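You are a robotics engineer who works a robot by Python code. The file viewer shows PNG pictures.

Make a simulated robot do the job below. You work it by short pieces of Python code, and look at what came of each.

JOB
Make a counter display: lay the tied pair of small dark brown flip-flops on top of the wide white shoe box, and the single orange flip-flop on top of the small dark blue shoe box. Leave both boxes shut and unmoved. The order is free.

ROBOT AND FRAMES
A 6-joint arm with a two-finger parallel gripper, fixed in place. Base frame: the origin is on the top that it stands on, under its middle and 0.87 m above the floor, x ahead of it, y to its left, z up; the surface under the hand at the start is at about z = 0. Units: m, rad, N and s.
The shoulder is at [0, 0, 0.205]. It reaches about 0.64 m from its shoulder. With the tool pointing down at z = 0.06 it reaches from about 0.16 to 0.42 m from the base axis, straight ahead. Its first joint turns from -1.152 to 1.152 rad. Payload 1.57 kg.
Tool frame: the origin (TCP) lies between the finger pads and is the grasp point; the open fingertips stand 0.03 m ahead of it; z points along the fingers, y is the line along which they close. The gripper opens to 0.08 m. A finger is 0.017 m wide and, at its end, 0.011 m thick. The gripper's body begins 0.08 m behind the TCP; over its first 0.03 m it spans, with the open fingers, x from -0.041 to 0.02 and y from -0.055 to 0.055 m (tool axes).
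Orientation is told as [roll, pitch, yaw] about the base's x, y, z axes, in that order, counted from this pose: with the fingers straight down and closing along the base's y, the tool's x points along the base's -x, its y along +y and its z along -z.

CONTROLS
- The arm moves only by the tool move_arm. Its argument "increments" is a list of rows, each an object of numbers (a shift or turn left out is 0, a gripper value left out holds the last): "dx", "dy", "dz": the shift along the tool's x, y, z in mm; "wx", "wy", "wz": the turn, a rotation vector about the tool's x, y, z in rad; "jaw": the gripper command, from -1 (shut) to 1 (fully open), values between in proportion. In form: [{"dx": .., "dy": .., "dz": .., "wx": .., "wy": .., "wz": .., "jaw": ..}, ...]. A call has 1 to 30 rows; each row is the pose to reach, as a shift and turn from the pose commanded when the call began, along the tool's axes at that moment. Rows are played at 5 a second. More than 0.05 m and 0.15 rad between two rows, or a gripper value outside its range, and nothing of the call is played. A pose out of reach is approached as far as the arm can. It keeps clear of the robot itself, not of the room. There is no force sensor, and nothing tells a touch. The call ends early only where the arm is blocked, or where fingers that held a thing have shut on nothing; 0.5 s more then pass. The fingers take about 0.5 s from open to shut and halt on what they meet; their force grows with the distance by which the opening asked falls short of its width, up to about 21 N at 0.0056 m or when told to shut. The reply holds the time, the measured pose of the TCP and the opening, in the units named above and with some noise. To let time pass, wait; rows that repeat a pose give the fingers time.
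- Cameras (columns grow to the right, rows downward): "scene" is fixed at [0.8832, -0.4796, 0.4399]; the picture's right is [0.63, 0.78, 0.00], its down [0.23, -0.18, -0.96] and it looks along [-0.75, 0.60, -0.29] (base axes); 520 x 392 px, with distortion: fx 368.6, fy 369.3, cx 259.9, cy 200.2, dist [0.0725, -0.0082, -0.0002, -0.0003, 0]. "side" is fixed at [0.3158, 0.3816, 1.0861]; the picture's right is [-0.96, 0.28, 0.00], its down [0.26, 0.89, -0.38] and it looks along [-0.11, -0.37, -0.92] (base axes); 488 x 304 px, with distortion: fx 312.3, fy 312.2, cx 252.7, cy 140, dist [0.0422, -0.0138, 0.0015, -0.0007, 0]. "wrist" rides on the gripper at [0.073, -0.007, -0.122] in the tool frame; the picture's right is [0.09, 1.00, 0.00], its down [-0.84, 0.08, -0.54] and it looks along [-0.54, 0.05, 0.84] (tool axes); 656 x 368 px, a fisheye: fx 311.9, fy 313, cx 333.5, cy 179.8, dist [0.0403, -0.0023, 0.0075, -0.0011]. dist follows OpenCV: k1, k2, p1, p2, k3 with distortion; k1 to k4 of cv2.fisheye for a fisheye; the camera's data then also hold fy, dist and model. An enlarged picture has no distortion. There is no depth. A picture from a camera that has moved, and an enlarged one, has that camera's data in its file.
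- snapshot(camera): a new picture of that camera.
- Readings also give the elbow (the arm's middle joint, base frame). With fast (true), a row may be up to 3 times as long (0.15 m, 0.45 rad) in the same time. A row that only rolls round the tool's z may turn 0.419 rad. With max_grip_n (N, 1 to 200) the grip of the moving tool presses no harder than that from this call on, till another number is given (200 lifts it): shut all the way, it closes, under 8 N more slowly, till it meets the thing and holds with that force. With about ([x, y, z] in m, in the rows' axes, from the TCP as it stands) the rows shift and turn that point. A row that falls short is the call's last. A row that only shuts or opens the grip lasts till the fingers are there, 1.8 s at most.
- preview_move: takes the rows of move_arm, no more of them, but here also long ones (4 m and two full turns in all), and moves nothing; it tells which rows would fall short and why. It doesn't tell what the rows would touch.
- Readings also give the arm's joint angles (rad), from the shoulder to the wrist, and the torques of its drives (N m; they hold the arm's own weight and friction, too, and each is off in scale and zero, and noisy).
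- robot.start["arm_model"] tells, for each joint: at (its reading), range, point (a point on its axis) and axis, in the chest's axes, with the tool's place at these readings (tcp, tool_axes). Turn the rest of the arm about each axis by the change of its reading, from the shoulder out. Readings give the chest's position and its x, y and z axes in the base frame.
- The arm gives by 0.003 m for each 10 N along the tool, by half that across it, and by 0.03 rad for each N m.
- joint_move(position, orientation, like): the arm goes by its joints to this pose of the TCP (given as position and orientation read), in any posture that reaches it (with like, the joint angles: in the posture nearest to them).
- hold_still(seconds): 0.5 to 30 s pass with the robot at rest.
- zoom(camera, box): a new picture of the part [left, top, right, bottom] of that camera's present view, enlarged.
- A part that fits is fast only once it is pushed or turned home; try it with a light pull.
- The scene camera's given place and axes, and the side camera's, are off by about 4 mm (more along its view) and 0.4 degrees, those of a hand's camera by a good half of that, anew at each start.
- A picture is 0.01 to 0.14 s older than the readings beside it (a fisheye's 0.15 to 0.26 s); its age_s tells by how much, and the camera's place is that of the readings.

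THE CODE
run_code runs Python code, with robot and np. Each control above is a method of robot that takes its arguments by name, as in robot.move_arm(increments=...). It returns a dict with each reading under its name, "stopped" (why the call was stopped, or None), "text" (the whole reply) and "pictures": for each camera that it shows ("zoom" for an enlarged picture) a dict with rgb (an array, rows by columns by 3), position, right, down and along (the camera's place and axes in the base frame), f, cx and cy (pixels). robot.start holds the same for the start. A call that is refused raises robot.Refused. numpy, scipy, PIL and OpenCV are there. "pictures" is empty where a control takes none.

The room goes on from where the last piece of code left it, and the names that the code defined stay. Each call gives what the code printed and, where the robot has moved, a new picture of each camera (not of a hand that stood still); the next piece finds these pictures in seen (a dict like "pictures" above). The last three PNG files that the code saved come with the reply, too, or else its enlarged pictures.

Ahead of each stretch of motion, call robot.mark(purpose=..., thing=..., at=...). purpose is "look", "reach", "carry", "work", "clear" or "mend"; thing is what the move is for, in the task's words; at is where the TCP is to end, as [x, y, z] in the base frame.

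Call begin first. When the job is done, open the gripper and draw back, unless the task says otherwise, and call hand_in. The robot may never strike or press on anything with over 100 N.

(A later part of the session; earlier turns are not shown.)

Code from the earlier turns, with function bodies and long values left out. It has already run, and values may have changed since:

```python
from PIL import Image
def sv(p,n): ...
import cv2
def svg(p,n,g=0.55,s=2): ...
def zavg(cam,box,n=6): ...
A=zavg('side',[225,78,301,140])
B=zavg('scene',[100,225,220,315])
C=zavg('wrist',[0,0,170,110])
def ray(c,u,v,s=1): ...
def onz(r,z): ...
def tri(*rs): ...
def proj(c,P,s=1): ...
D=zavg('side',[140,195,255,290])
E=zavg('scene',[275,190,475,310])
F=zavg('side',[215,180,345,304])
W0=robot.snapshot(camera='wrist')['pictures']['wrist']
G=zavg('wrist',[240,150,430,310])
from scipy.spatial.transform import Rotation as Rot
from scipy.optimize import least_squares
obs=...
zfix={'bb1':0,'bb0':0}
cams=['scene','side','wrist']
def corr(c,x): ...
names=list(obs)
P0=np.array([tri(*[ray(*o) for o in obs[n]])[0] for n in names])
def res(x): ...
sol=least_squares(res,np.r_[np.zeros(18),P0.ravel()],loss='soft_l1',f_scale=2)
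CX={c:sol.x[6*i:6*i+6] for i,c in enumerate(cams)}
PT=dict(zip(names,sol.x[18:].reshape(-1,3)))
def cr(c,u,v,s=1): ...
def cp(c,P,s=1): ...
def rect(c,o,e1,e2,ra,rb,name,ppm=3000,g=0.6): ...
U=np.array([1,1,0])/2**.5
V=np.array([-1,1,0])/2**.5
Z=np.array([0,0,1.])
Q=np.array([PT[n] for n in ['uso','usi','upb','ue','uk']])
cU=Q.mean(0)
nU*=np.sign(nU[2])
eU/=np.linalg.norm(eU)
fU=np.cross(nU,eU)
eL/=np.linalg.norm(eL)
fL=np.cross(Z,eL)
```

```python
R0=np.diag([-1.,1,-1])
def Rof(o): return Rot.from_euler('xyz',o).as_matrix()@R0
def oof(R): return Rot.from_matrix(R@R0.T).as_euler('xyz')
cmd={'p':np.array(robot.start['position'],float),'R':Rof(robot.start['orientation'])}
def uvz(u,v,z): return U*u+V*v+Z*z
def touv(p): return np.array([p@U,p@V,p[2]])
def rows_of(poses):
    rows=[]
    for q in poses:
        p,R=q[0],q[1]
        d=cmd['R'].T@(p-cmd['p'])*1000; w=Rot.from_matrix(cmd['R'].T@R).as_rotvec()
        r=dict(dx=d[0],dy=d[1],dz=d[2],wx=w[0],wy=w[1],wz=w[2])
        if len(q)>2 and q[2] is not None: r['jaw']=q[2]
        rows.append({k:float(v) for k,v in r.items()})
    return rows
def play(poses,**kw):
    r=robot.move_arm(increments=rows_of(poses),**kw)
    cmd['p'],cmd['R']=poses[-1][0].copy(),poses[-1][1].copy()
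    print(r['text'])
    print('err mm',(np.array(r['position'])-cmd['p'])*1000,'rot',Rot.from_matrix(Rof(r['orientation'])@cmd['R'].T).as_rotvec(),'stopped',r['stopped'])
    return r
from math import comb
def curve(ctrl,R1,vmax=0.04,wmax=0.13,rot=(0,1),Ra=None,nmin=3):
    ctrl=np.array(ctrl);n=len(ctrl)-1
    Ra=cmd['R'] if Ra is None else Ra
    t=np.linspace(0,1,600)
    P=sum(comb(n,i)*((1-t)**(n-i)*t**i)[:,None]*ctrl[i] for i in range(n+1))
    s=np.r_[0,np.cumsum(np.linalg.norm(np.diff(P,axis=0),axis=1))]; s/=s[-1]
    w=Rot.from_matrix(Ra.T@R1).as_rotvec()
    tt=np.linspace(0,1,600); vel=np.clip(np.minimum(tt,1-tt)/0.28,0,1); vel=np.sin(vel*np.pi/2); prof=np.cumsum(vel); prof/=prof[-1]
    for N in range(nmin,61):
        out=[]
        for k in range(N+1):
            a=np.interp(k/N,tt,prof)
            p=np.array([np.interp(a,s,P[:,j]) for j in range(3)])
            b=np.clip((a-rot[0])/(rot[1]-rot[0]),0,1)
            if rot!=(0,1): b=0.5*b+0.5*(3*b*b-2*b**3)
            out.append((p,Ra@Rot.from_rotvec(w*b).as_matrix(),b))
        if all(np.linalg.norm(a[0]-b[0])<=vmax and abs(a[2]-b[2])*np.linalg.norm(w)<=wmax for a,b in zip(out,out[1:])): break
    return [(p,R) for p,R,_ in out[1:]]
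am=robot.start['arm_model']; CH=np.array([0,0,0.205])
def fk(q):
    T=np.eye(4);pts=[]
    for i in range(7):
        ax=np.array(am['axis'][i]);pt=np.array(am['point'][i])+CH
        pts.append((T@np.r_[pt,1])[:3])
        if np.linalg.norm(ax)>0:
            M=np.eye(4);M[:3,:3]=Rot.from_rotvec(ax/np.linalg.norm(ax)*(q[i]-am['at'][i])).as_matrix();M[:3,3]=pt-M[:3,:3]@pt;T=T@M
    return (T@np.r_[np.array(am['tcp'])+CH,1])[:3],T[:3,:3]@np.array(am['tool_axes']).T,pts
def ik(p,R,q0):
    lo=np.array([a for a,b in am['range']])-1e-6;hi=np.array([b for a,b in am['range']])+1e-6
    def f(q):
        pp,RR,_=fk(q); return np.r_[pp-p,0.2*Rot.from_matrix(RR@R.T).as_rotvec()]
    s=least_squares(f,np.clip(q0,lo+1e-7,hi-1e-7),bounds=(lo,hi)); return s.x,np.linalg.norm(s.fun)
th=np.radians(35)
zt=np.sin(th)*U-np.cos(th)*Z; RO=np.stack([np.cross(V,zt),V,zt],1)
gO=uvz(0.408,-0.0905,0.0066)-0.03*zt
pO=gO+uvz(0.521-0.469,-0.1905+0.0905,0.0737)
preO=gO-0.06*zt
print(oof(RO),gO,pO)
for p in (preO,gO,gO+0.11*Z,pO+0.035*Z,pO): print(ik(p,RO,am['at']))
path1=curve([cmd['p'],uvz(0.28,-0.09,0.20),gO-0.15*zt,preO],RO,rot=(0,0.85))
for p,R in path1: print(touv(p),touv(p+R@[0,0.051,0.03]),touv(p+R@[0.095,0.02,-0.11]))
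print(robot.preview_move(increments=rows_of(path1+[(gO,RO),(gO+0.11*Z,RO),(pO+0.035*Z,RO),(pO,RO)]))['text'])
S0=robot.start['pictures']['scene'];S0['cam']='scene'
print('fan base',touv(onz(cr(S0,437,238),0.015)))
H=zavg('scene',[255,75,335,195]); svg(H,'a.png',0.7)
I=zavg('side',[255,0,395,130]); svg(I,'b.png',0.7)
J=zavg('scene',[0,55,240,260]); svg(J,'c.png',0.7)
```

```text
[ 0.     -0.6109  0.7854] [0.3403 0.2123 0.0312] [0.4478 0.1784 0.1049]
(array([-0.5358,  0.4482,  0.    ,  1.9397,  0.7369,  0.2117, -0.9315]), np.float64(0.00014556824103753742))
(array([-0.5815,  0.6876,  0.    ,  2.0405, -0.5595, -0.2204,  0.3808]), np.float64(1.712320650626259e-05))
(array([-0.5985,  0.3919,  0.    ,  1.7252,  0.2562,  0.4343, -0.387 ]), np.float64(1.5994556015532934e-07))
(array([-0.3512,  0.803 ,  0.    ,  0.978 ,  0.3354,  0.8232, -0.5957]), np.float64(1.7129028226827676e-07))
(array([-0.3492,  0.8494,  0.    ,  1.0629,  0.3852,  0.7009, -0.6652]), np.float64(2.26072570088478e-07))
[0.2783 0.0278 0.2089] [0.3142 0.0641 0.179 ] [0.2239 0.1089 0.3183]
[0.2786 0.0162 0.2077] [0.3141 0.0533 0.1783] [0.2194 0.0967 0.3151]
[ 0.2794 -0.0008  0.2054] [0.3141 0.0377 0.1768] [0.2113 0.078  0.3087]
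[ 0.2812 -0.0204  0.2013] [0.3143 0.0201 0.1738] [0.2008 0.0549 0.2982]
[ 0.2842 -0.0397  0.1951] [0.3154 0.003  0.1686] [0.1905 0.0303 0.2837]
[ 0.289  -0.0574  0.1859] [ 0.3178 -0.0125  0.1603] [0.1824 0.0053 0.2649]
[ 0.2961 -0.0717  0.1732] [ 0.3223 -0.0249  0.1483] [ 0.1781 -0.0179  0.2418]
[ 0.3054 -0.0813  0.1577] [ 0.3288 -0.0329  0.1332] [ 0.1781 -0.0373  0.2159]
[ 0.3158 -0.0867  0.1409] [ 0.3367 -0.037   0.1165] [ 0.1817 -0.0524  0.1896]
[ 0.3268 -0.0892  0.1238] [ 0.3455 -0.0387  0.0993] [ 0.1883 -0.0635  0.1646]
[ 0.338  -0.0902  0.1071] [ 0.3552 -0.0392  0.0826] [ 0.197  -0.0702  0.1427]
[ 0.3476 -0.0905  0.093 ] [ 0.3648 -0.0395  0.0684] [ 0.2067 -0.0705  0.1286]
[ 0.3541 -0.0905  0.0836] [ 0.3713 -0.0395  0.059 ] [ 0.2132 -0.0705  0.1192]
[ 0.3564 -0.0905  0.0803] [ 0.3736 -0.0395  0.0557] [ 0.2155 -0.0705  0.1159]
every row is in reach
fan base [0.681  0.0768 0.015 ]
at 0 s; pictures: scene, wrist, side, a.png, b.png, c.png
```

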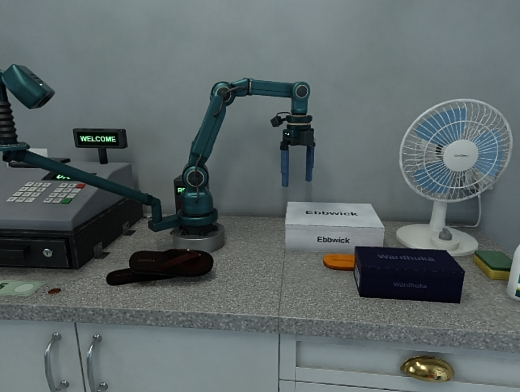

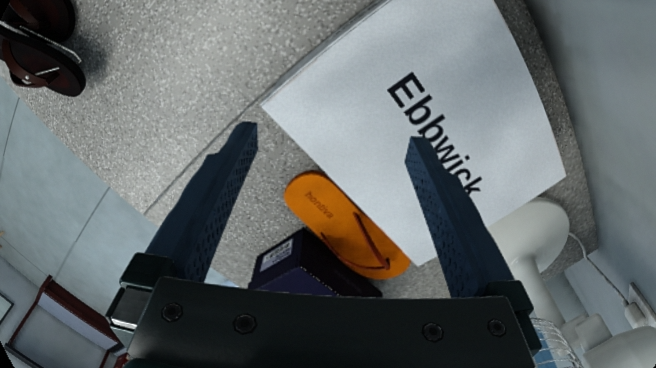

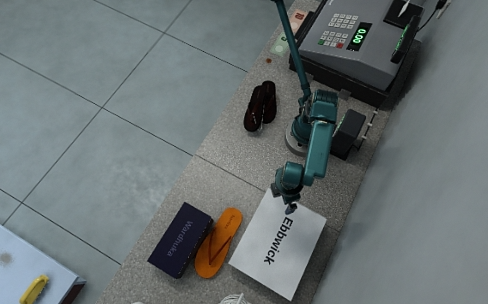

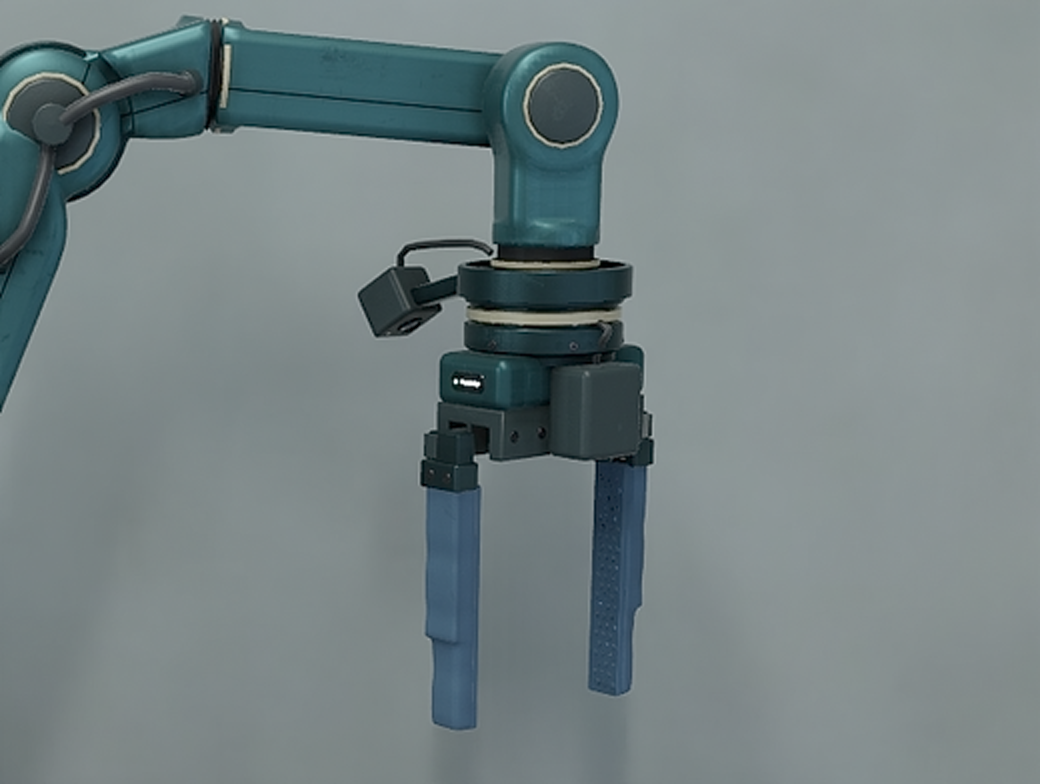

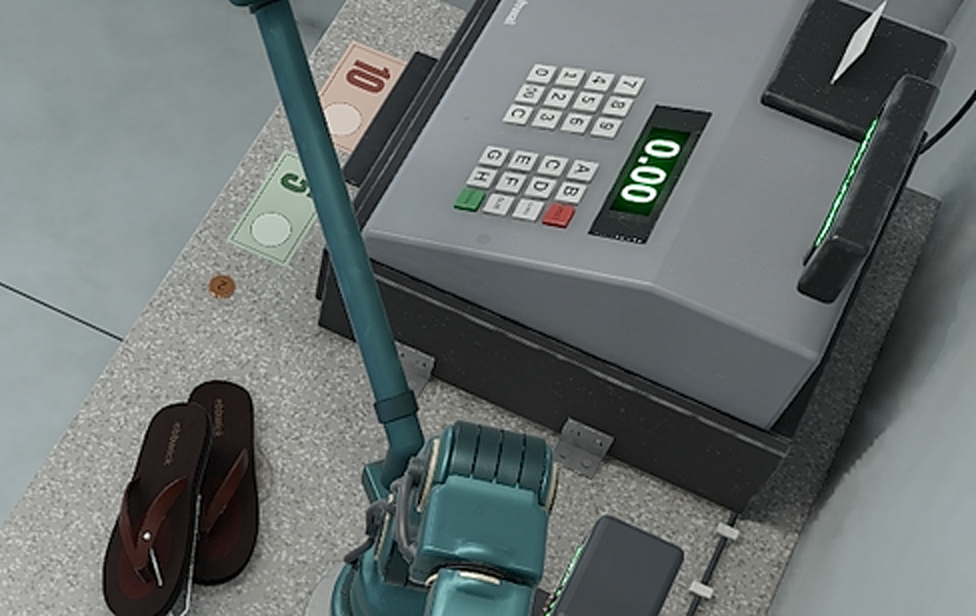

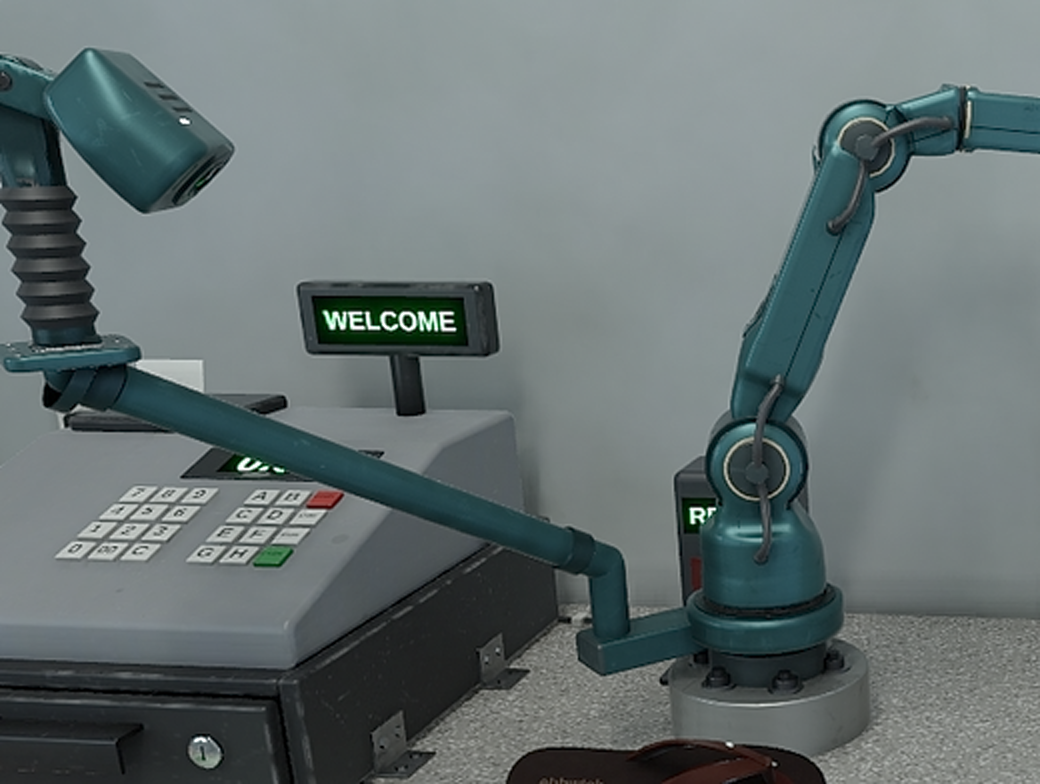

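```python
for deg in (15,20,22,24,26,28,30):
    th=np.radians(deg)
    zt=np.sin(th)*U-np.cos(th)*Z; RO=np.stack([np.cross(V,zt),V,zt],1)
    gO=uvz(0.407,-0.0905,0.0015+0.0085*np.sin(th))-0.03*zt
    pO=gO+uvz(0.521-0.472,-0.1905+0.0905,0.0737)
    print(deg)
    q=np.array(am['at'])
    for nm,p in (('up',gO+0.11*Z),('mid',gO+0.05*Z),('low',gO+0.02*Z),('g',gO)):
        q,e=ik(p,RO,q); print('  ',nm,q,round(e,4))
    q=np.array(am['at'])
    for nm,p in (('above',pO+0.025*Z-0.015*U),('place',pO)):
        q,e=ik(p,RO,q); print('  ',nm,q,round(e,4))
```

```text
15
   up [-0.642   0.6731  0.      1.104   0.0415  1.1055 -0.1573] 0.0
   mid [-0.6419  0.7431  0.      1.2886  0.0493  0.8512 -0.1712] 0.0
   low [-0.6419  0.8015  0.      1.3399  0.0549  0.7417 -0.1792] 0.0
   g [-0.6419  0.8475  0.      1.3609  0.0593  0.6748 -0.1851] 0.0
   above [-0.4189  1.1473  0.      0.2345  0.0873  1.4665 -0.3601] 0.0133
   place [-0.4329  1.2214  0.      0.2135  0.0829  1.397  -0.3503] 0.0175
20
   up [-0.6331  0.5757  0.      1.303   0.0654  0.9185 -0.183 ] 0.0
   mid [-0.6329  0.6677  0.      1.4585  0.0836  0.6717 -0.2089] 0.0
   low [-0.6328  0.7349  0.      1.5003  0.0976  0.5631 -0.2262] 0.0
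   g [-0.6326  0.7864  0.      1.5157  0.1095  0.4966 -0.2401] 0.0
   above [-0.3958  1.0749  0.      0.3851  0.1326  1.352  -0.3963] 0.0018
   place [-0.4108  1.1958  0.      0.2662  0.1266  1.3372 -0.3812] 0.0048
22
   up [-0.6293  0.5425  0.      1.373   0.0778  0.8479 -0.1965] 0.0
   mid [-0.629   0.6425  0.      1.5188  0.1031  0.603  -0.2302] 0.0
   low [-0.6287  0.7133  0.      1.5566  0.1234  0.4951 -0.2542] 0.0
   g [-0.6284  0.7671  0.      1.569   0.1411  0.4295 -0.2742] 0.0
   above [-0.3871  0.997   0.      0.5531  0.1543  1.2382 -0.4227] 0.0001
   place [-0.4018  1.1376  0.      0.3926  0.1476  1.2524 -0.4041] 0.001
24
   up [-0.6253  0.5119  0.      1.4386  0.0925  0.779  -0.2124] 0.0
   mid [-0.6248  0.6199  0.      1.575   0.1277  0.5361 -0.2569] 0.0
   low [-0.6242  0.6944  0.      1.608   0.1573  0.4297 -0.2907] 0.0
   g [-0.6236  0.7506  0.      1.6169  0.1842  0.3657 -0.3203] 0.0
   above [-0.3788  0.9266  0.      0.7066  0.1792  1.1265 -0.4525] 0.0
   place [-0.3936  1.0523  0.      0.58    0.173   1.1246 -0.4362] 0.0
26
   up [-0.6211  0.484   0.      1.5004  0.1101  0.7117 -0.2314] 0.0
   mid [-0.6202  0.5999  0.      1.6269  0.1594  0.4714 -0.291 ] 0.0
   low [-0.6191  0.6783  0.      1.6542  0.2033  0.3676 -0.3397] 0.0
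   g [-0.6179  0.737   0.      1.6583  0.2446  0.3065 -0.3844] 0.0
   above [-0.3702  0.8738  0.      0.8231  0.2072  1.0343 -0.4843] 0.0
   place [-0.3856  0.9879  0.      0.7239  0.2021  1.0167 -0.4703] 0.0
28
   up [-0.6166  0.4585  0.      1.5584  0.1314  0.6459 -0.2545] 0.0
   mid [-0.6151  0.5826  0.      1.6741  0.2012  0.4095 -0.3357] 0.0
   low [-0.613   0.6651  0.      1.694   0.2669  0.3102 -0.4073] 0.0
   g [-0.6105  0.7264  0.      1.6917  0.3307  0.2543 -0.4756] 0.0
   above [-0.3613  0.8314  0.      0.9187  0.2392  0.9539 -0.5195] 0.0
   place [-0.3773  0.9399  0.      0.8335  0.2351  0.9275 -0.5074] 0.0
30
   up [-0.6119  0.4355  0.      1.6128  0.1578  0.5818 -0.2828] 0.0
   mid [-0.609   0.568   0.      1.7158  0.2576  0.3515 -0.3956] 0.0
   low [-0.6049  0.6547  0.      1.7261  0.3567  0.2599 -0.5024] 0.0
   g [-0.5997  0.7187  0.      1.7155  0.4538  0.2121 -0.6063] 0.0
   above [-0.352   0.7959  0.      1.0005  0.2757  0.8814 -0.5592] 0.0
   place [-0.3685  0.9015  0.      0.9236  0.2731  0.8494 -0.5491] 0.0
at 0 s; pictures: none, as the robot has not moved
```

```python
th=np.radians(25)
zt=np.sin(th)*U-np.cos(th)*Z; RO=np.stack([np.cross(V,zt),V,zt],1)
gO=uvz(0.408,-0.0905,0.0018+0.0085*np.sin(th))-0.03*zt
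preO=gO-0.04*zt
path1=curve([cmd['p'],uvz(0.30,-0.09,0.20),gO-0.15*zt,preO],RO,rot=(0,0.8))
for p,R in path1:
    t=touv(p+R@[0,0.055,0.03]); assert t[2]>0.10 or t[1]<-0.032,t
robot.mark(purpose='reach',thing='single orange flip-flop',at=gO.tolist())
r=play([(p,R,1) for p,R in path1])
K=zavg('wrist',[200,40,470,260],3); svg(K,'a.png',0.8,1.5)
```

```text
time: 3.3
position: [0.3315, 0.2041, 0.0684]
orientation: [0.002, -0.436, 0.786]
width: 0.0801
joint angles: [-0.614, 0.59, 0.0, 1.714, 0.187, 0.414, -0.326]
joint torques: [-0.34, -5.52, 0.04, -2.52, -0.17, -0.43, -0.07]
elbow: [0.1202, 0.0835, 0.3808]
joints allow a turn about the tool's z of: [3.316, -2.618]
chest position: [-0.0003, -0.0013, 0.2054]
chest axes: [[1.0, 0.0, 0.0], [0.0, 1.0, 0.0], [0.0, 0.0, 1.0]]
err mm [-0.0742  0.5121 -0.4338] rot [0.001  0.0015 0.0014] stopped None
at 3 s; pictures: scene, wrist, side, a.png
```

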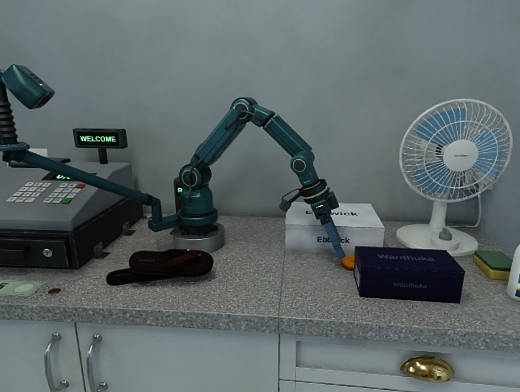

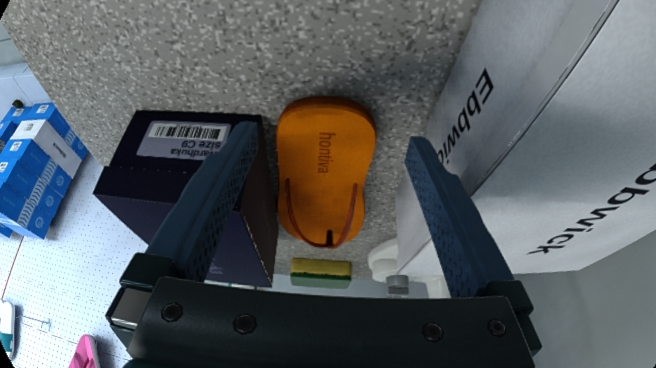

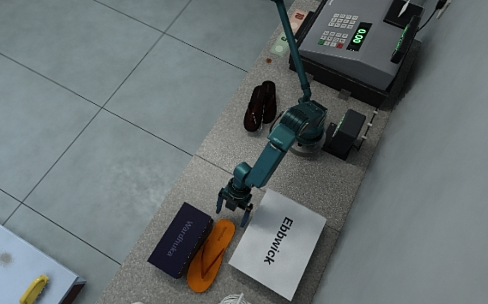

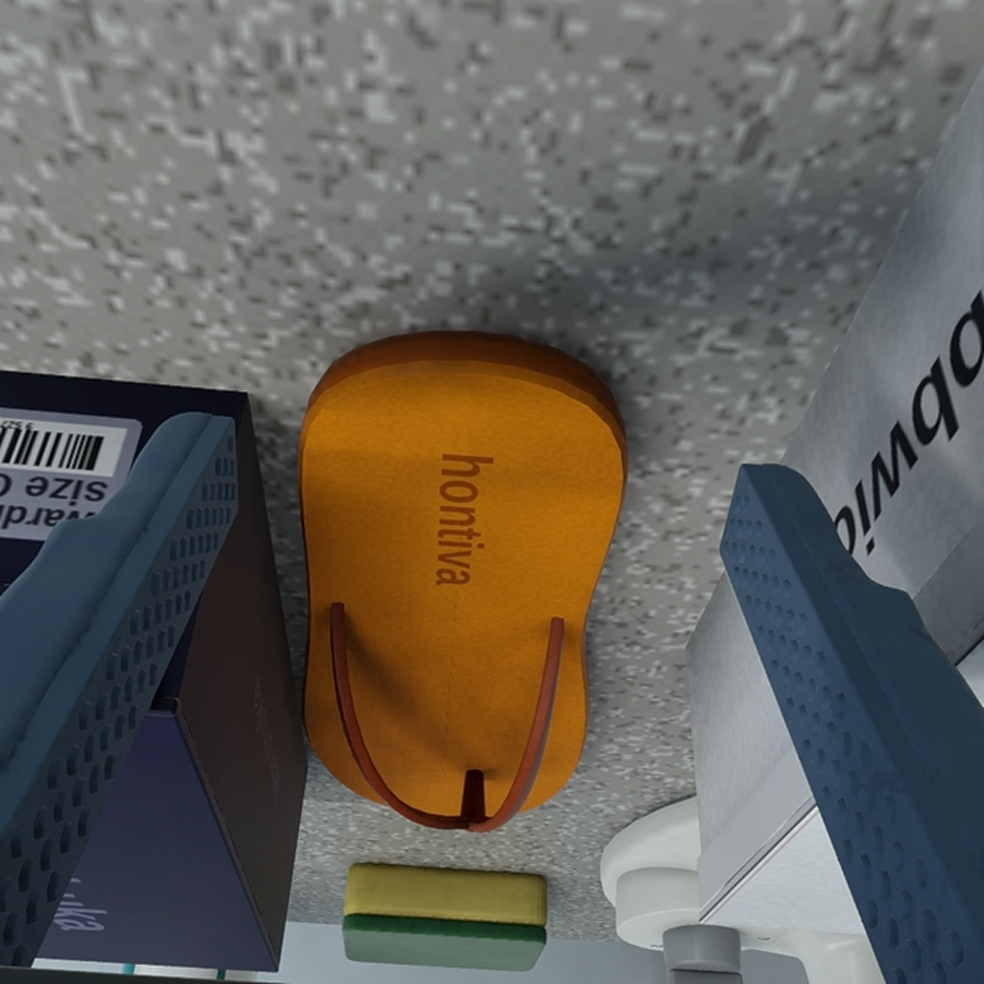

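```python
K['cam']='wrist'
rect(K,[0,0,0.0115],U,V,(0.33,0.5),(-0.16,-0.02),'a.png',ppm=5000)
pm=np.array(r['position']);Rm=Rof(r['orientation'])
for sx in (1,-1):
    for sy in (-1,1):
        P=pm+Rm@[sx*.0085,sy*.04,.03]; print(sx,sy,cp(K,P,1.5),proj(K,P,1.5))
print('box corner',touv(onz(cr(K,248,393,1.5),0)),touv(onz(ray(K,248,393,1.5),0)),touv(PT['bb1']))
for n,px in (('os1',(337,604)),('os2',(557,619)),('b1',(177,712))):
    print(n,cp(K,PT[n],1.5),px)
```

```text
1 -1 [[231.6601 402.2005]] [[241.1196 403.12  ]]
1 1 [[725.1004 446.0964]] [[728.5697 445.0078]]
-1 -1 [[235.9274 497.6119]] [[245.1208 497.4028]]
-1 1 [[703.1867 536.9694]] [[707.0167 534.9853]]
box corner [ 0.4215 -0.1378  0.    ] [ 0.4213 -0.1393  0.    ] [ 0.4216 -0.1397  0.0006]
os1 [[329.6468 490.8784]] (337, 604)
os2 [[586.8291 513.1287]] (557, 619)
b1 [[167.0964 703.1448]] (177, 712)
at 3 s; pictures: a.png
```

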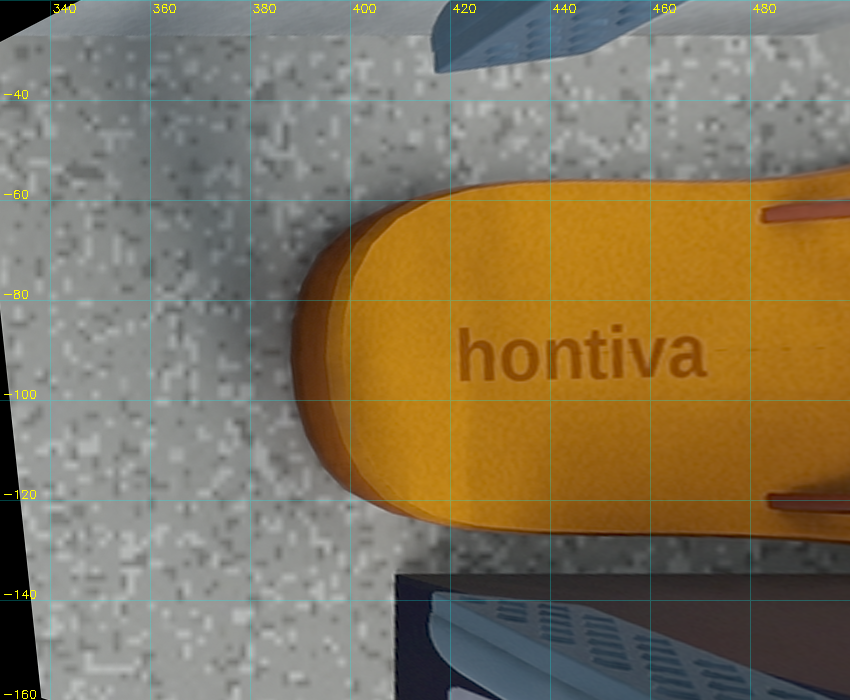

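```python
D2=zavg('side',[140,195,265,304]); D2['cam']='side'
rect(D2,[0,0,0.012],U,V,(0.36,0.68),(-0.2,0.0),'a.png')
E2=zavg('scene',[275,190,475,310]); E2['cam']='scene'; svg(E2,'b.png',0.7)
A2=zavg('side',[225,78,301,140]); A2['cam']='side'; svg(A2,'c.png')
print(np.abs(A2['rgb']-A['rgb'])[:,:300].mean())
```

```text
1.603848605098605
at 3 s; pictures: a.png, b.png, c.png
```

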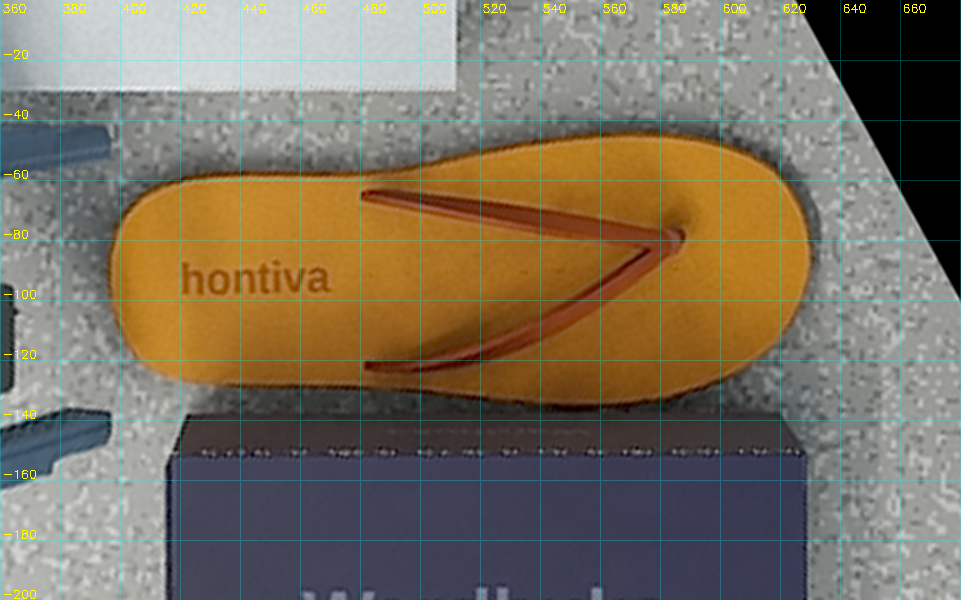

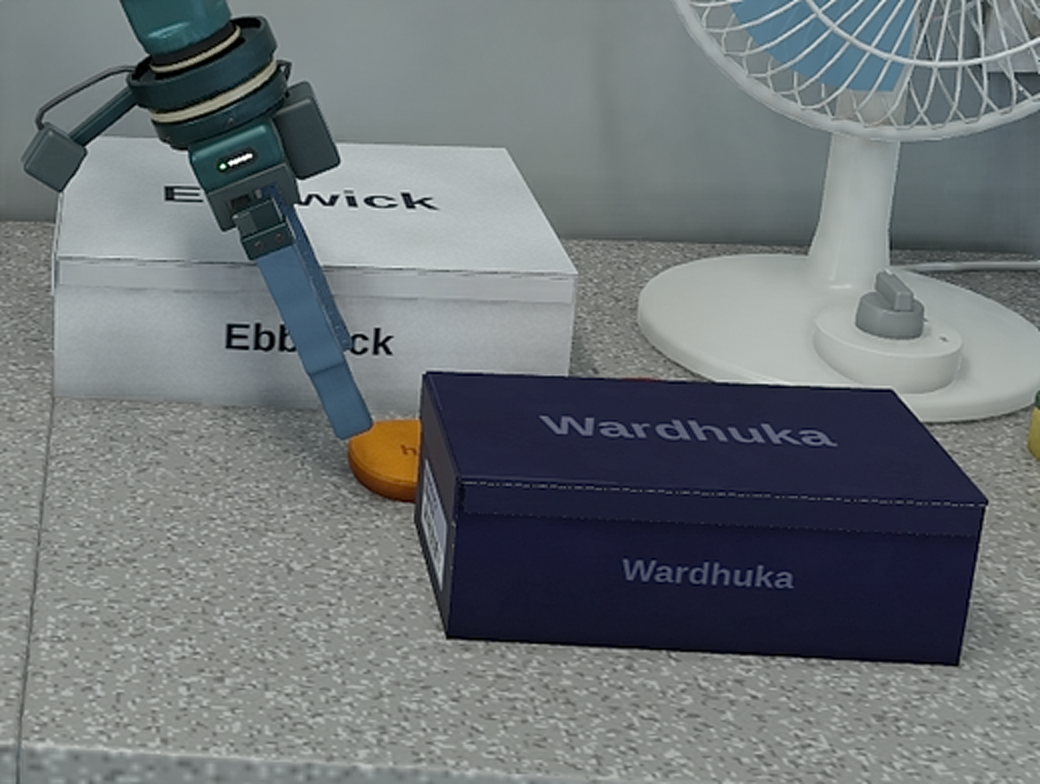

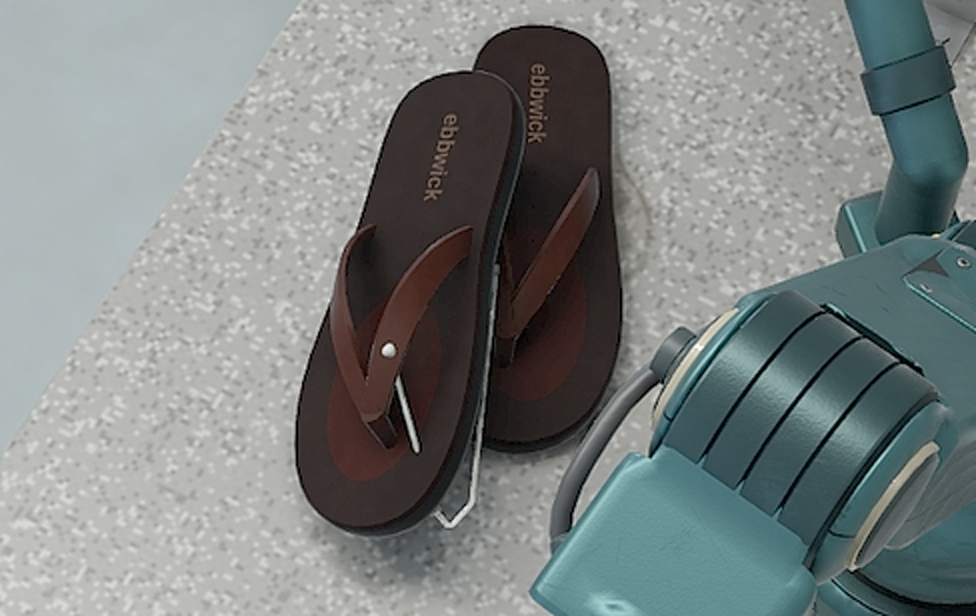

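```python
K2=zavg('wrist',[265,160,385,260],4); K2['cam']='wrist'; svg(K2,'a.png',0.7,1.5)
D3=zavg('side',[175,232,250,290]); D3['cam']='side'
rect(D3,[0,0,0.032],U,V,(0.46,0.61),(-0.15,-0.04),'b.png',ppm=6500,g=0.7)
# sole outline centroid
a=np.arange(0.38,0.65,0.0005);b=np.arange(-0.145,-0.035,0.0005);aa,bb=np.meshgrid(a,b)
uv=cp(D2,Z*0.0115+aa.reshape(-1,1)*U+bb.reshape(-1,1)*V).reshape(*aa.shape,2).astype('float32')
im=cv2.remap(D2['rgb'].astype('float32'),uv[...,0],uv[...,1],cv2.INTER_LINEAR)
from scipy import ndimage as ndi
m=ndi.binary_fill_holes((im[...,0]>im[...,2]*1.8+10))
print(aa[m].mean(),bb[m].mean(),aa[m].min(),aa[m].max(),bb[m].min(),bb[m].max(),m.sum()*.25)
```

```text
0.5170380517180306 -0.09079150549061275 0.3955 0.6310000000000002 -0.13549999999999998 -0.0434999999999999 17643.75
at 3 s; pictures: a.png, b.png
```

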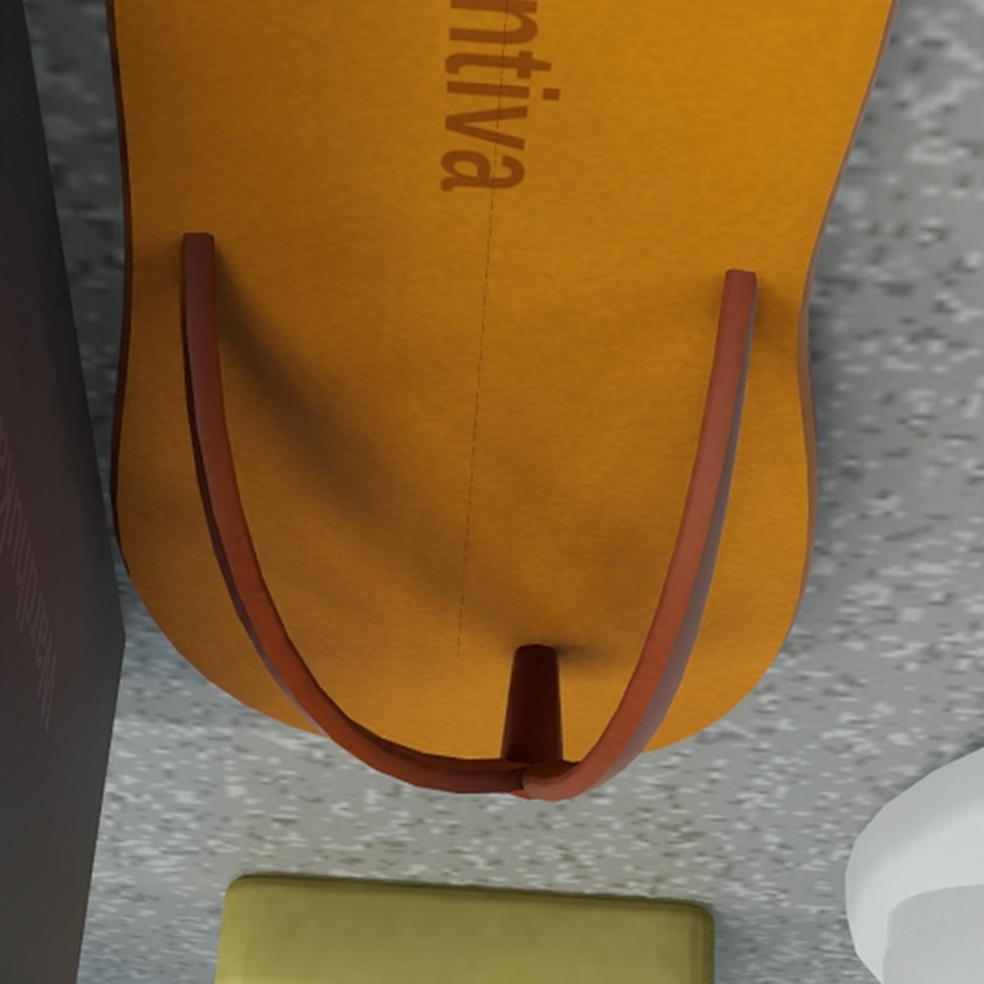

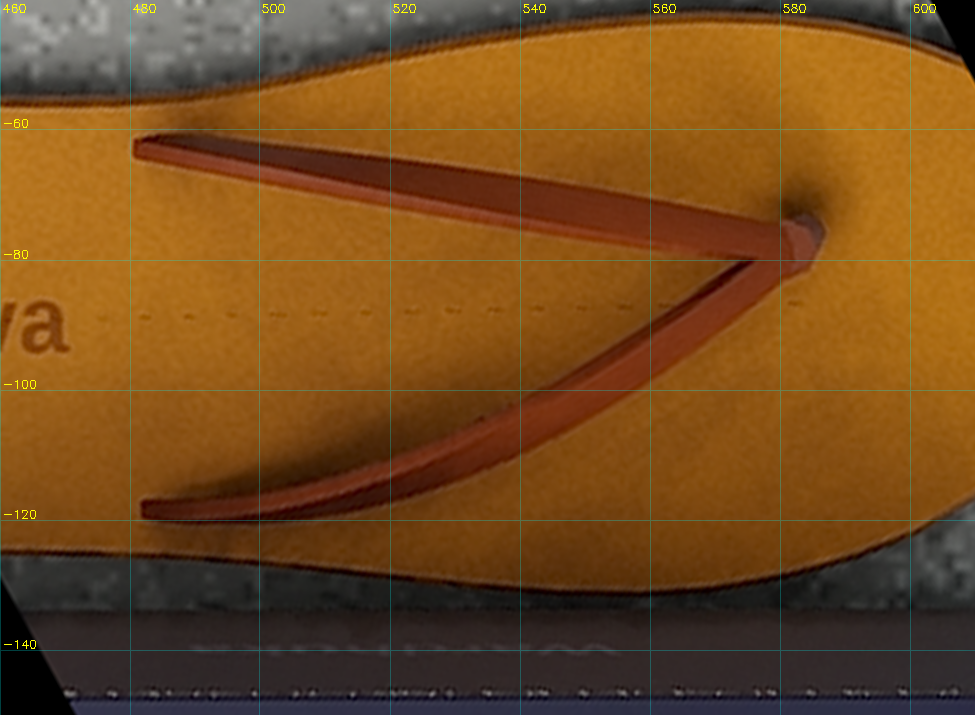

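```python
cs=corr(D3,CX['side'])['position']
def on_sheet(rr,us,vs,sh=(0,0)):
    o,d=rr;t=np.linspace(0.1,0.6,5000);P=o+t[:,None]*d+sh[0]*U+sh[1]*V
    Q=cs+(P-cs)*((0.032-cs[2])/(P[:,2]-cs[2]))[:,None]
    e=np.abs(Q@V*1000-np.interp(Q@U*1000,us,vs,left=1e3,right=1e3)); i=e.argmin(); return touv(P[i])*1000,round(e[i],2)
up=([481,500,520,540,560,583],[-63,-65,-68,-71,-74,-77.5]); lo=([481,500,520,540,560,583],[-118.5,-118,-114,-105.5,-94,-78])
for px in [(603,425),(625,475),(650,525),(680,575),(715,625)]: print('G+',on_sheet(cr(G,*px,1.5),*up,sh=(0.044,-0.0005)))
for px in [(445,520),(475,563),(510,597),(560,632),(620,655),(690,664)]: print('G-',on_sheet(cr(G,*px,1.5),*lo,sh=(0.044,-0.0005)))
for px in [(222,520),(250,610),(290,680),(350,745)]: print('K-',on_sheet(ray(K2,*px,1.5),*lo))
def Rtool(tilt,yaw):
    t=np.radians(tilt);y=np.radians(yaw);h=np.array([np.cos(y),np.sin(y),0]);s=np.cross(Z,h);z=np.sin(t)*h-np.cos(t)*Z
    return np.stack([np.cross(s,z),s,z],1)
for tilt,yaw in [(38,37),(40,37),(38,40),(40,40),(42,40),(40,45),(43,45),(50,45),(55,45)]:
    R=Rtool(tilt,yaw); g=uvz(0.533,-0.091,0.025)-0.03*R[:,2]; pl=g+uvz(0.004,-0.1,0.0737)
    print(tilt,yaw); q=np.array(r['joint angles'])
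    for nm,p in (('pre',g-0.04*R[:,2]),('g',g),('mid',g+.04*Z),('up',g+0.1*Z),('above',pl+0.02*Z),('place',pl)):
        q,e=ik(p,R,q); print('  ',nm,q,round(e,4))
```

```text
G+ (array([491.8414, -65.6481,  17.6478]), np.float64(0.01))
G+ (array([498.9389, -64.8868,  32.1148]), np.float64(0.01))
G+ (array([509.1045, -65.2672,  42.4977]), np.float64(0.01))
G+ (array([523.8547, -66.8728,  48.3108]), np.float64(0.01))
G+ (array([543.7486, -69.6829,  49.9876]), np.float64(0.01))
G- (array([ 489.7283, -120.1522,   19.981 ]), np.float64(0.01))
G- (array([ 500.7882, -118.2272,   29.4316]), np.float64(0.02))
G- (array([ 512.2037, -114.9544,   35.7947]), np.float64(0.01))
G- (array([ 527.4028, -109.3873,   41.1014]), np.float64(0.01))
G- (array([ 544.3273, -101.2484,   42.395 ]), np.float64(0.0))
G- (array([563.6135, -90.3028,  38.7459]), np.float64(0.01))
K- (array([ 502.2881, -116.9396,   35.8286]), np.float64(0.0))
K- (array([ 514.5065, -113.7405,   40.6228]), np.float64(0.01))
K- (array([ 526.9125, -109.1985,   43.4507]), np.float64(0.0))
K- (array([ 542.1291, -102.0921,   44.9737]), np.float64(0.01))
38 37
   pre [-0.712   0.8664  0.      1.3035 -0.133   0.3121  0.1789] 0.0
   g [-0.7081  1.0617  0.      1.0618 -0.1098  0.3577  0.152 ] 0.0
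   mid [-0.7084  0.979   0.      1.0139 -0.0823  0.4878  0.1221] 0.0
   up [-0.7086  0.9125  0.      0.8312 -0.0575  0.7364  0.0921] 0.0
   above [-0.4723  1.2036  0.      0.2517  0.1192  1.0014 -0.1986] 0.0093
   place [-0.4705  1.2548  0.      0.2333  0.1245  0.98   -0.206 ] 0.0062
40 37
   pre [-0.7119  0.8447  0.      1.3982 -0.2081  0.206   0.2545] 0.0
   g [-0.7086  1.0383  0.      1.1528 -0.1602  0.2564  0.2032] 0.0
   mid [-0.7092  0.9501  0.      1.1077 -0.1077  0.3887  0.1484] 0.0
   up [-0.7096  0.8672  0.      0.9511 -0.0698  0.6273  0.1055] 0.0
   above [-0.4667  1.1887  0.      0.2922  0.1364  0.9599 -0.2146] 0.0043
   place [-0.465   1.2314  0.      0.2933  0.1438  0.9272 -0.2252] 0.0013
38 40
   pre [-0.6878  0.8737  0.      1.259   0.0188  0.3456 -0.0258] 0.0
   g [-0.6885  1.069   0.      1.0217  0.0157  0.3877 -0.0222] 0.0
   mid [-0.6885  0.9857  0.      0.9812  0.0122  0.5115 -0.0182] 0.0
   up [-0.6885  0.9199  0.      0.8028  0.0087  0.7556 -0.0139] 0.0
   above [-0.4544  1.2108  0.      0.2312  0.1661  1.0186 -0.2757] 0.0111
   place [-0.4528  1.2607  0.      0.2156  0.1721  0.996  -0.2851] 0.008
40 40
   pre [-0.6876  0.854   0.      1.3346  0.0269  0.2549 -0.0341] 0.0
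   g [-0.6883  1.0469  0.      1.099   0.0216  0.2975 -0.0281] 0.0
   mid [-0.6883  0.9573  0.      1.0685  0.0156  0.4176 -0.0218] 0.0
   up [-0.6883  0.8743  0.      0.9208  0.0105  0.6483 -0.0159] 0.0
   above [-0.4478  1.1947  0.      0.2743  0.1875  0.9768 -0.2959] 0.0062
   place [-0.4461  1.2456  0.      0.2573  0.1949  0.9547 -0.3066] 0.0031
42 40
   pre [-0.6871  0.8393  0.      1.4008  0.0453  0.1686 -0.0528] 0.0
   g [-0.6881  1.0302  0.      1.1664  0.0318  0.212  -0.0385] 0.0
   mid [-0.6881  0.9348  0.      1.1453  0.0208  0.3285 -0.0271] 0.0
   up [-0.6882  0.8383  0.      1.0201  0.0128  0.5501 -0.0183] 0.0
   above [-0.4411  1.1668  0.      0.3441  0.2138  0.9189 -0.3229] 0.0019
   place [-0.4393  1.1889  0.      0.3909  0.2285  0.8595 -0.3451] 0.0003
40 45
   pre [-0.6387  0.8723  0.      1.2463  0.2832  0.3428 -0.3802] 0.0
   g [-0.6497  1.0649  0.      1.017   0.2392  0.3758 -0.3273] 0.0
   mid [-0.6509  0.9753  0.      0.9967  0.1867  0.4829 -0.2691] 0.0
   up [-0.6518  0.895   0.      0.8547  0.133   0.7025 -0.2043] 0.0
   above [-0.4174  1.242  -0.      0.1674  0.2608  1.0487 -0.4118] 0.0098
   place [-0.4156  1.2779 -0.      0.1823  0.2707  1.0103 -0.4296] 0.0069
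43 45
   pre [-0.6274  0.8533  0.      1.3151  0.4437  0.2525 -0.5473] 0.0
   g [-0.6423  1.0424  0.      1.0924  0.3615  0.2785 -0.4537] 0.0
   mid [-0.6455  0.9439  0.      1.0937  0.266   0.3702 -0.3513] 0.0
   up [-0.6477  0.8427  0.      0.9935  0.1754  0.5665 -0.2494] 0.0
   above [-0.4041  1.1958  0.      0.2813  0.3105  0.9629 -0.4637] 0.0032
   place [-0.402   1.2339  0.      0.2928  0.3242  0.9255 -0.4857] 0.0006
50 45
   pre [-0.541   0.8436 -0.      1.3846  1.2704  0.1947 -1.4242] 0.0006
   g [-0.5862  1.0251 -0.      1.1614  1.0304  0.1777 -1.1524] 0.0
   mid [-0.6139  0.9105 -0.      1.2116  0.7099  0.2019 -0.8106] 0.0
   up [-0.6333  0.7735 -0.      1.2053  0.3814  0.3172 -0.4622] 0.0
   above [-0.3735  1.0246 -0.      0.703   0.5285  0.6538 -0.7078] 0.0
   place [-0.3708  1.0527 -0.      0.7405  0.5788  0.5994 -0.7704] 0.0
55 45
   pre [-0.614   0.843   0.      1.7842 -0.3207 -0.4591  0.1905] 0.0
   g [-0.6293  1.014   0.      1.5379 -0.3456 -0.3853  0.232 ] 0.0
   mid [-0.6246  0.8868  0.      1.5792 -0.4486 -0.307   0.3375] 0.0
   up [-0.6039  0.7219  0.      1.6103 -0.7888 -0.206   0.6734] 0.001
   above [-0.2629  0.9189  0.      1.2987 -1.6413 -0.4221  1.3294] 0.0002
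   place [-0.2782  0.9596  0.      1.3197 -1.4945 -0.4105  1.179 ] 0.0
at 3 s; pictures: none, as the robot has not moved
```

```python
def gpose(R,C,depth): return C-0.0085*R[:,0]+(depth-0.03)*R[:,2]
Cg=uvz(0.518,-0.0905,0.037)
for tilt,yaw in [(43,39.5),(44,39.5),(45,39.5)]:
    R=Rtool(tilt,yaw); g=gpose(R,Cg,0.017); Rp=Rtool(tilt,yaw-2); pl=gpose(Rp,uvz(0.519,-0.189,0.037+0.0737),0.017)
    print(tilt,yaw); q=np.array(r['joint angles'])
    for nm,p,RR in (('pre',g+0.04*Z-0.01*U,R),('g',g,R),('up',g+0.1*Z,R),('above',pl+0.025*Z-0.005*U,Rp),('place',pl,Rp)):
        q,e=ik(p,RR,q); print('  ',nm,q,round(e,4))
    print(robot.preview_move(increments=rows_of([(g+0.04*Z-0.01*U,R),(g,R),(g+0.1*Z,R),(pl+0.025*Z-0.005*U,Rp),(pl,Rp)]))['text'])
RO=Rtool(44,39.5); gO=gpose(RO,Cg,0.017); preO=gO+0.04*Z-0.012*U
def hand_pts(p,R,w):
    pts=[]
    for sy in (-1,1):
        for z in np.linspace(-0.065,0.03,20):
            t=0.011 if z>-0.003 else 0.016
            for x in (-.009,.009): pts.append([x,sy*(w/2+t),z])
        for z in (-0.065,-0.08):
            for x in (-.011,.011): pts.append([x,sy*(w/2+0.017),z])
        for z in (-0.08,-0.11):
            for x in (-.041,.02): pts.append([x,sy*.055,z])
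        for z in (-0.105,-0.14):
            for x in (.06,.1): pts.append([x,-0.007+sy*.018,z])
    return p+np.array(pts)@R.T
boxes={'blue':([.4208,-.242,0],[.6212,-.1394,.074]),'white':([.250,-.0245,0],[.510,.182,.079])}
def clear(P):
    Q=np.stack([P@U,P@V,P[:,2]],1)
    return {k:round(float(np.linalg.norm(np.maximum(np.maximum(np.array(a)-Q,Q-np.array(b)),0),axis=1).min())*1000,1) for k,(a,b) in boxes.items()},round(float(P[:,2].min())*1000,1)
path2=curve([cmd['p'],uvz(0.43,-0.080,0.115),preO],RO,rot=(0.1,1),vmax=0.03)
ws=np.interp(np.arange(len(path2)),[-1,2],[0.08,0.063]); q=np.array(r['joint angles'])
for (p,R),w in zip(path2,ws):
    q,e=ik(p,R,q); print(touv(p),clear(hand_pts(p,R,w)),q)
print(clear(hand_pts(gO,RO,0.063)))
```

```text
43 39.5
   pre [-0.6868  0.8796  0.      1.249   0.0069  0.2624 -0.0085] 0.0
   g [-0.6895  1.0211  0.      1.1781 -0.0003  0.1918  0.0004] 0.0
   up [-0.6895  0.8332  0.      1.0198 -0.      0.5381  0.0001] 0.0
   above [-0.4506  1.051   0.      0.548   0.1916  0.8117 -0.2828] 0.0
   place [-0.4544  1.1013  0.      0.5697  0.2024  0.7403 -0.2976] 0.0
every row is in reach
44 39.5
   pre [-0.6868  0.8718  0.      1.2798  0.0084  0.2219 -0.0101] 0.0
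   g [-0.6895  1.0142  0.      1.2089 -0.0008  0.1504  0.0009] 0.0
   up [-0.6895  0.8183  0.      1.0625 -0.      0.4928  0.0001] 0.0
   above [-0.4487  1.0191  0.      0.6239  0.2093  0.7522 -0.3029] 0.0
   place [-0.4525  1.0729  0.      0.6386  0.2223  0.6844 -0.3196] 0.0
every row is in reach
45 39.5
   pre [-0.6867  0.865   0.      1.309   0.011   0.1821 -0.0127] 0.0
   g [-0.6895  1.0083  0.      1.2382 -0.0017  0.1095  0.0017] 0.0
   up [-0.6895  0.8048  0.      1.1028 -0.      0.4485  0.0001] 0.0
   above [-0.4468  0.9933  0.      0.6867  0.2284  0.6999 -0.3239] 0.0
   place [-0.4505  1.0498  0.      0.6964  0.244   0.6347 -0.3431] 0.0
every row is in reach
[ 0.3878 -0.0888  0.0765] ({'blue': 12.4, 'white': 11.1}, 45.5) [-0.6244  0.5983  0.      1.6562  0.1531  0.4603 -0.2835]
[ 0.4107 -0.0861  0.0901] ({'blue': 7.6, 'white': 15.7}, 59.3) [-0.6456  0.6187  0.      1.5721  0.1259  0.4659 -0.2231]
[ 0.4374 -0.0852  0.0981] ({'blue': 11.3, 'white': 18.4}, 67.9) [-0.6639  0.6577  0.      1.5112  0.1052  0.3962 -0.1662]
[ 0.4653 -0.0862  0.0995] ({'blue': 9.9, 'white': 19.8}, 70.3) [-0.6777  0.7233  0.      1.4503  0.0748  0.2948 -0.1039]
[ 0.4916 -0.0887  0.0954] ({'blue': 7.1, 'white': 21.2}, 67.3) [-0.6851  0.8133  0.      1.3604  0.0289  0.2212 -0.0365]
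[ 0.5031 -0.0902  0.0923] ({'blue': 5.2, 'white': 20.4}, 64.4) [-0.6863  0.8631  0.      1.2977  0.0103  0.2128 -0.0124]
({'blue': 1.6, 'white': 14.8}, 24.4)
at 3 s; pictures: scene, wrist, side
```

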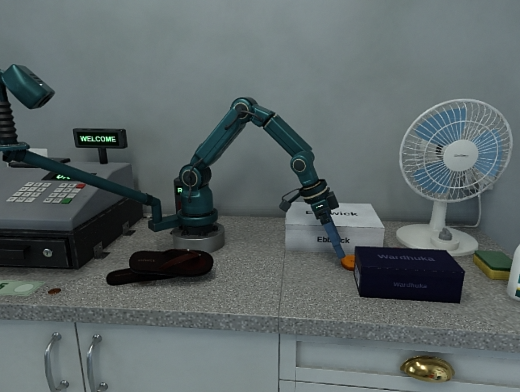

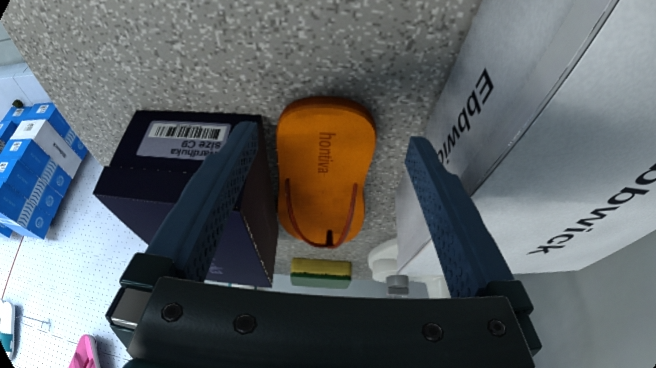

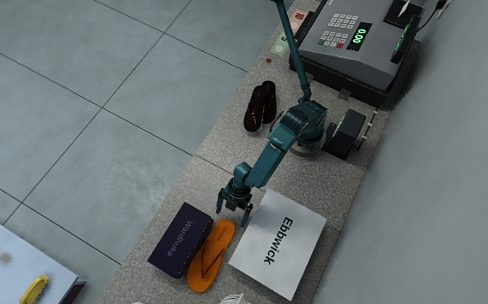

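```python
def jaw(w): return float(w/0.04-1)
Cg=uvz(0.519,-0.0898,0.037)
RO=Rtool(43.5,39.5); gO=gpose(RO,Cg,0.017); preO=gO+0.033*Z-0.010*U
path2=curve([cmd['p'],uvz(0.43,-0.078,0.115),preO],RO,rot=(0.1,1),vmax=0.027)
ws=np.interp(np.arange(len(path2)),[-1,1],[0.08,0.062])
robot.mark(purpose='reach',thing='single orange flip-flop',at=gO.tolist())
r=play([(p,R,jaw(w)) for (p,R),w in zip(path2,ws)])
K3=zavg('wrist',[200,40,470,260],3); K3['cam']='wrist'; svg(K3,'a.png',0.7,1.5)
D4=zavg('side',[160,205,260,300]); D4['cam']='side'
rect(D4,[0,0,0.037],U,V,(0.44,0.64),(-0.16,-0.02),'b.png',ppm=5000,g=0.7)
```

```text
time: 5.3
position: [0.4227, 0.2956, 0.0867]
orientation: [-0.001, -0.766, 0.693]
width: 0.0625
joint angles: [-0.688, 0.895, 0.0, 1.264, 0.009, 0.218, -0.012]
joint torques: [-0.37, -7.02, 0.04, -3.09, -0.43, -0.54, 0.0]
elbow: [0.1501, 0.1228, 0.3281]
joints allow a turn about the tool's z of: [2.967, -2.967]
chest position: [-0.0003, -0.0013, 0.2054]
chest axes: [[1.0, 0.0, 0.0], [0.0, 1.0, 0.0], [0.0, 0.0, 1.0]]
err mm [1.4318 0.951  1.4191] rot [ 0.0038 -0.0057  0.0029] stopped None
at 5 s; pictures: scene, wrist, side, a.png, b.png
```

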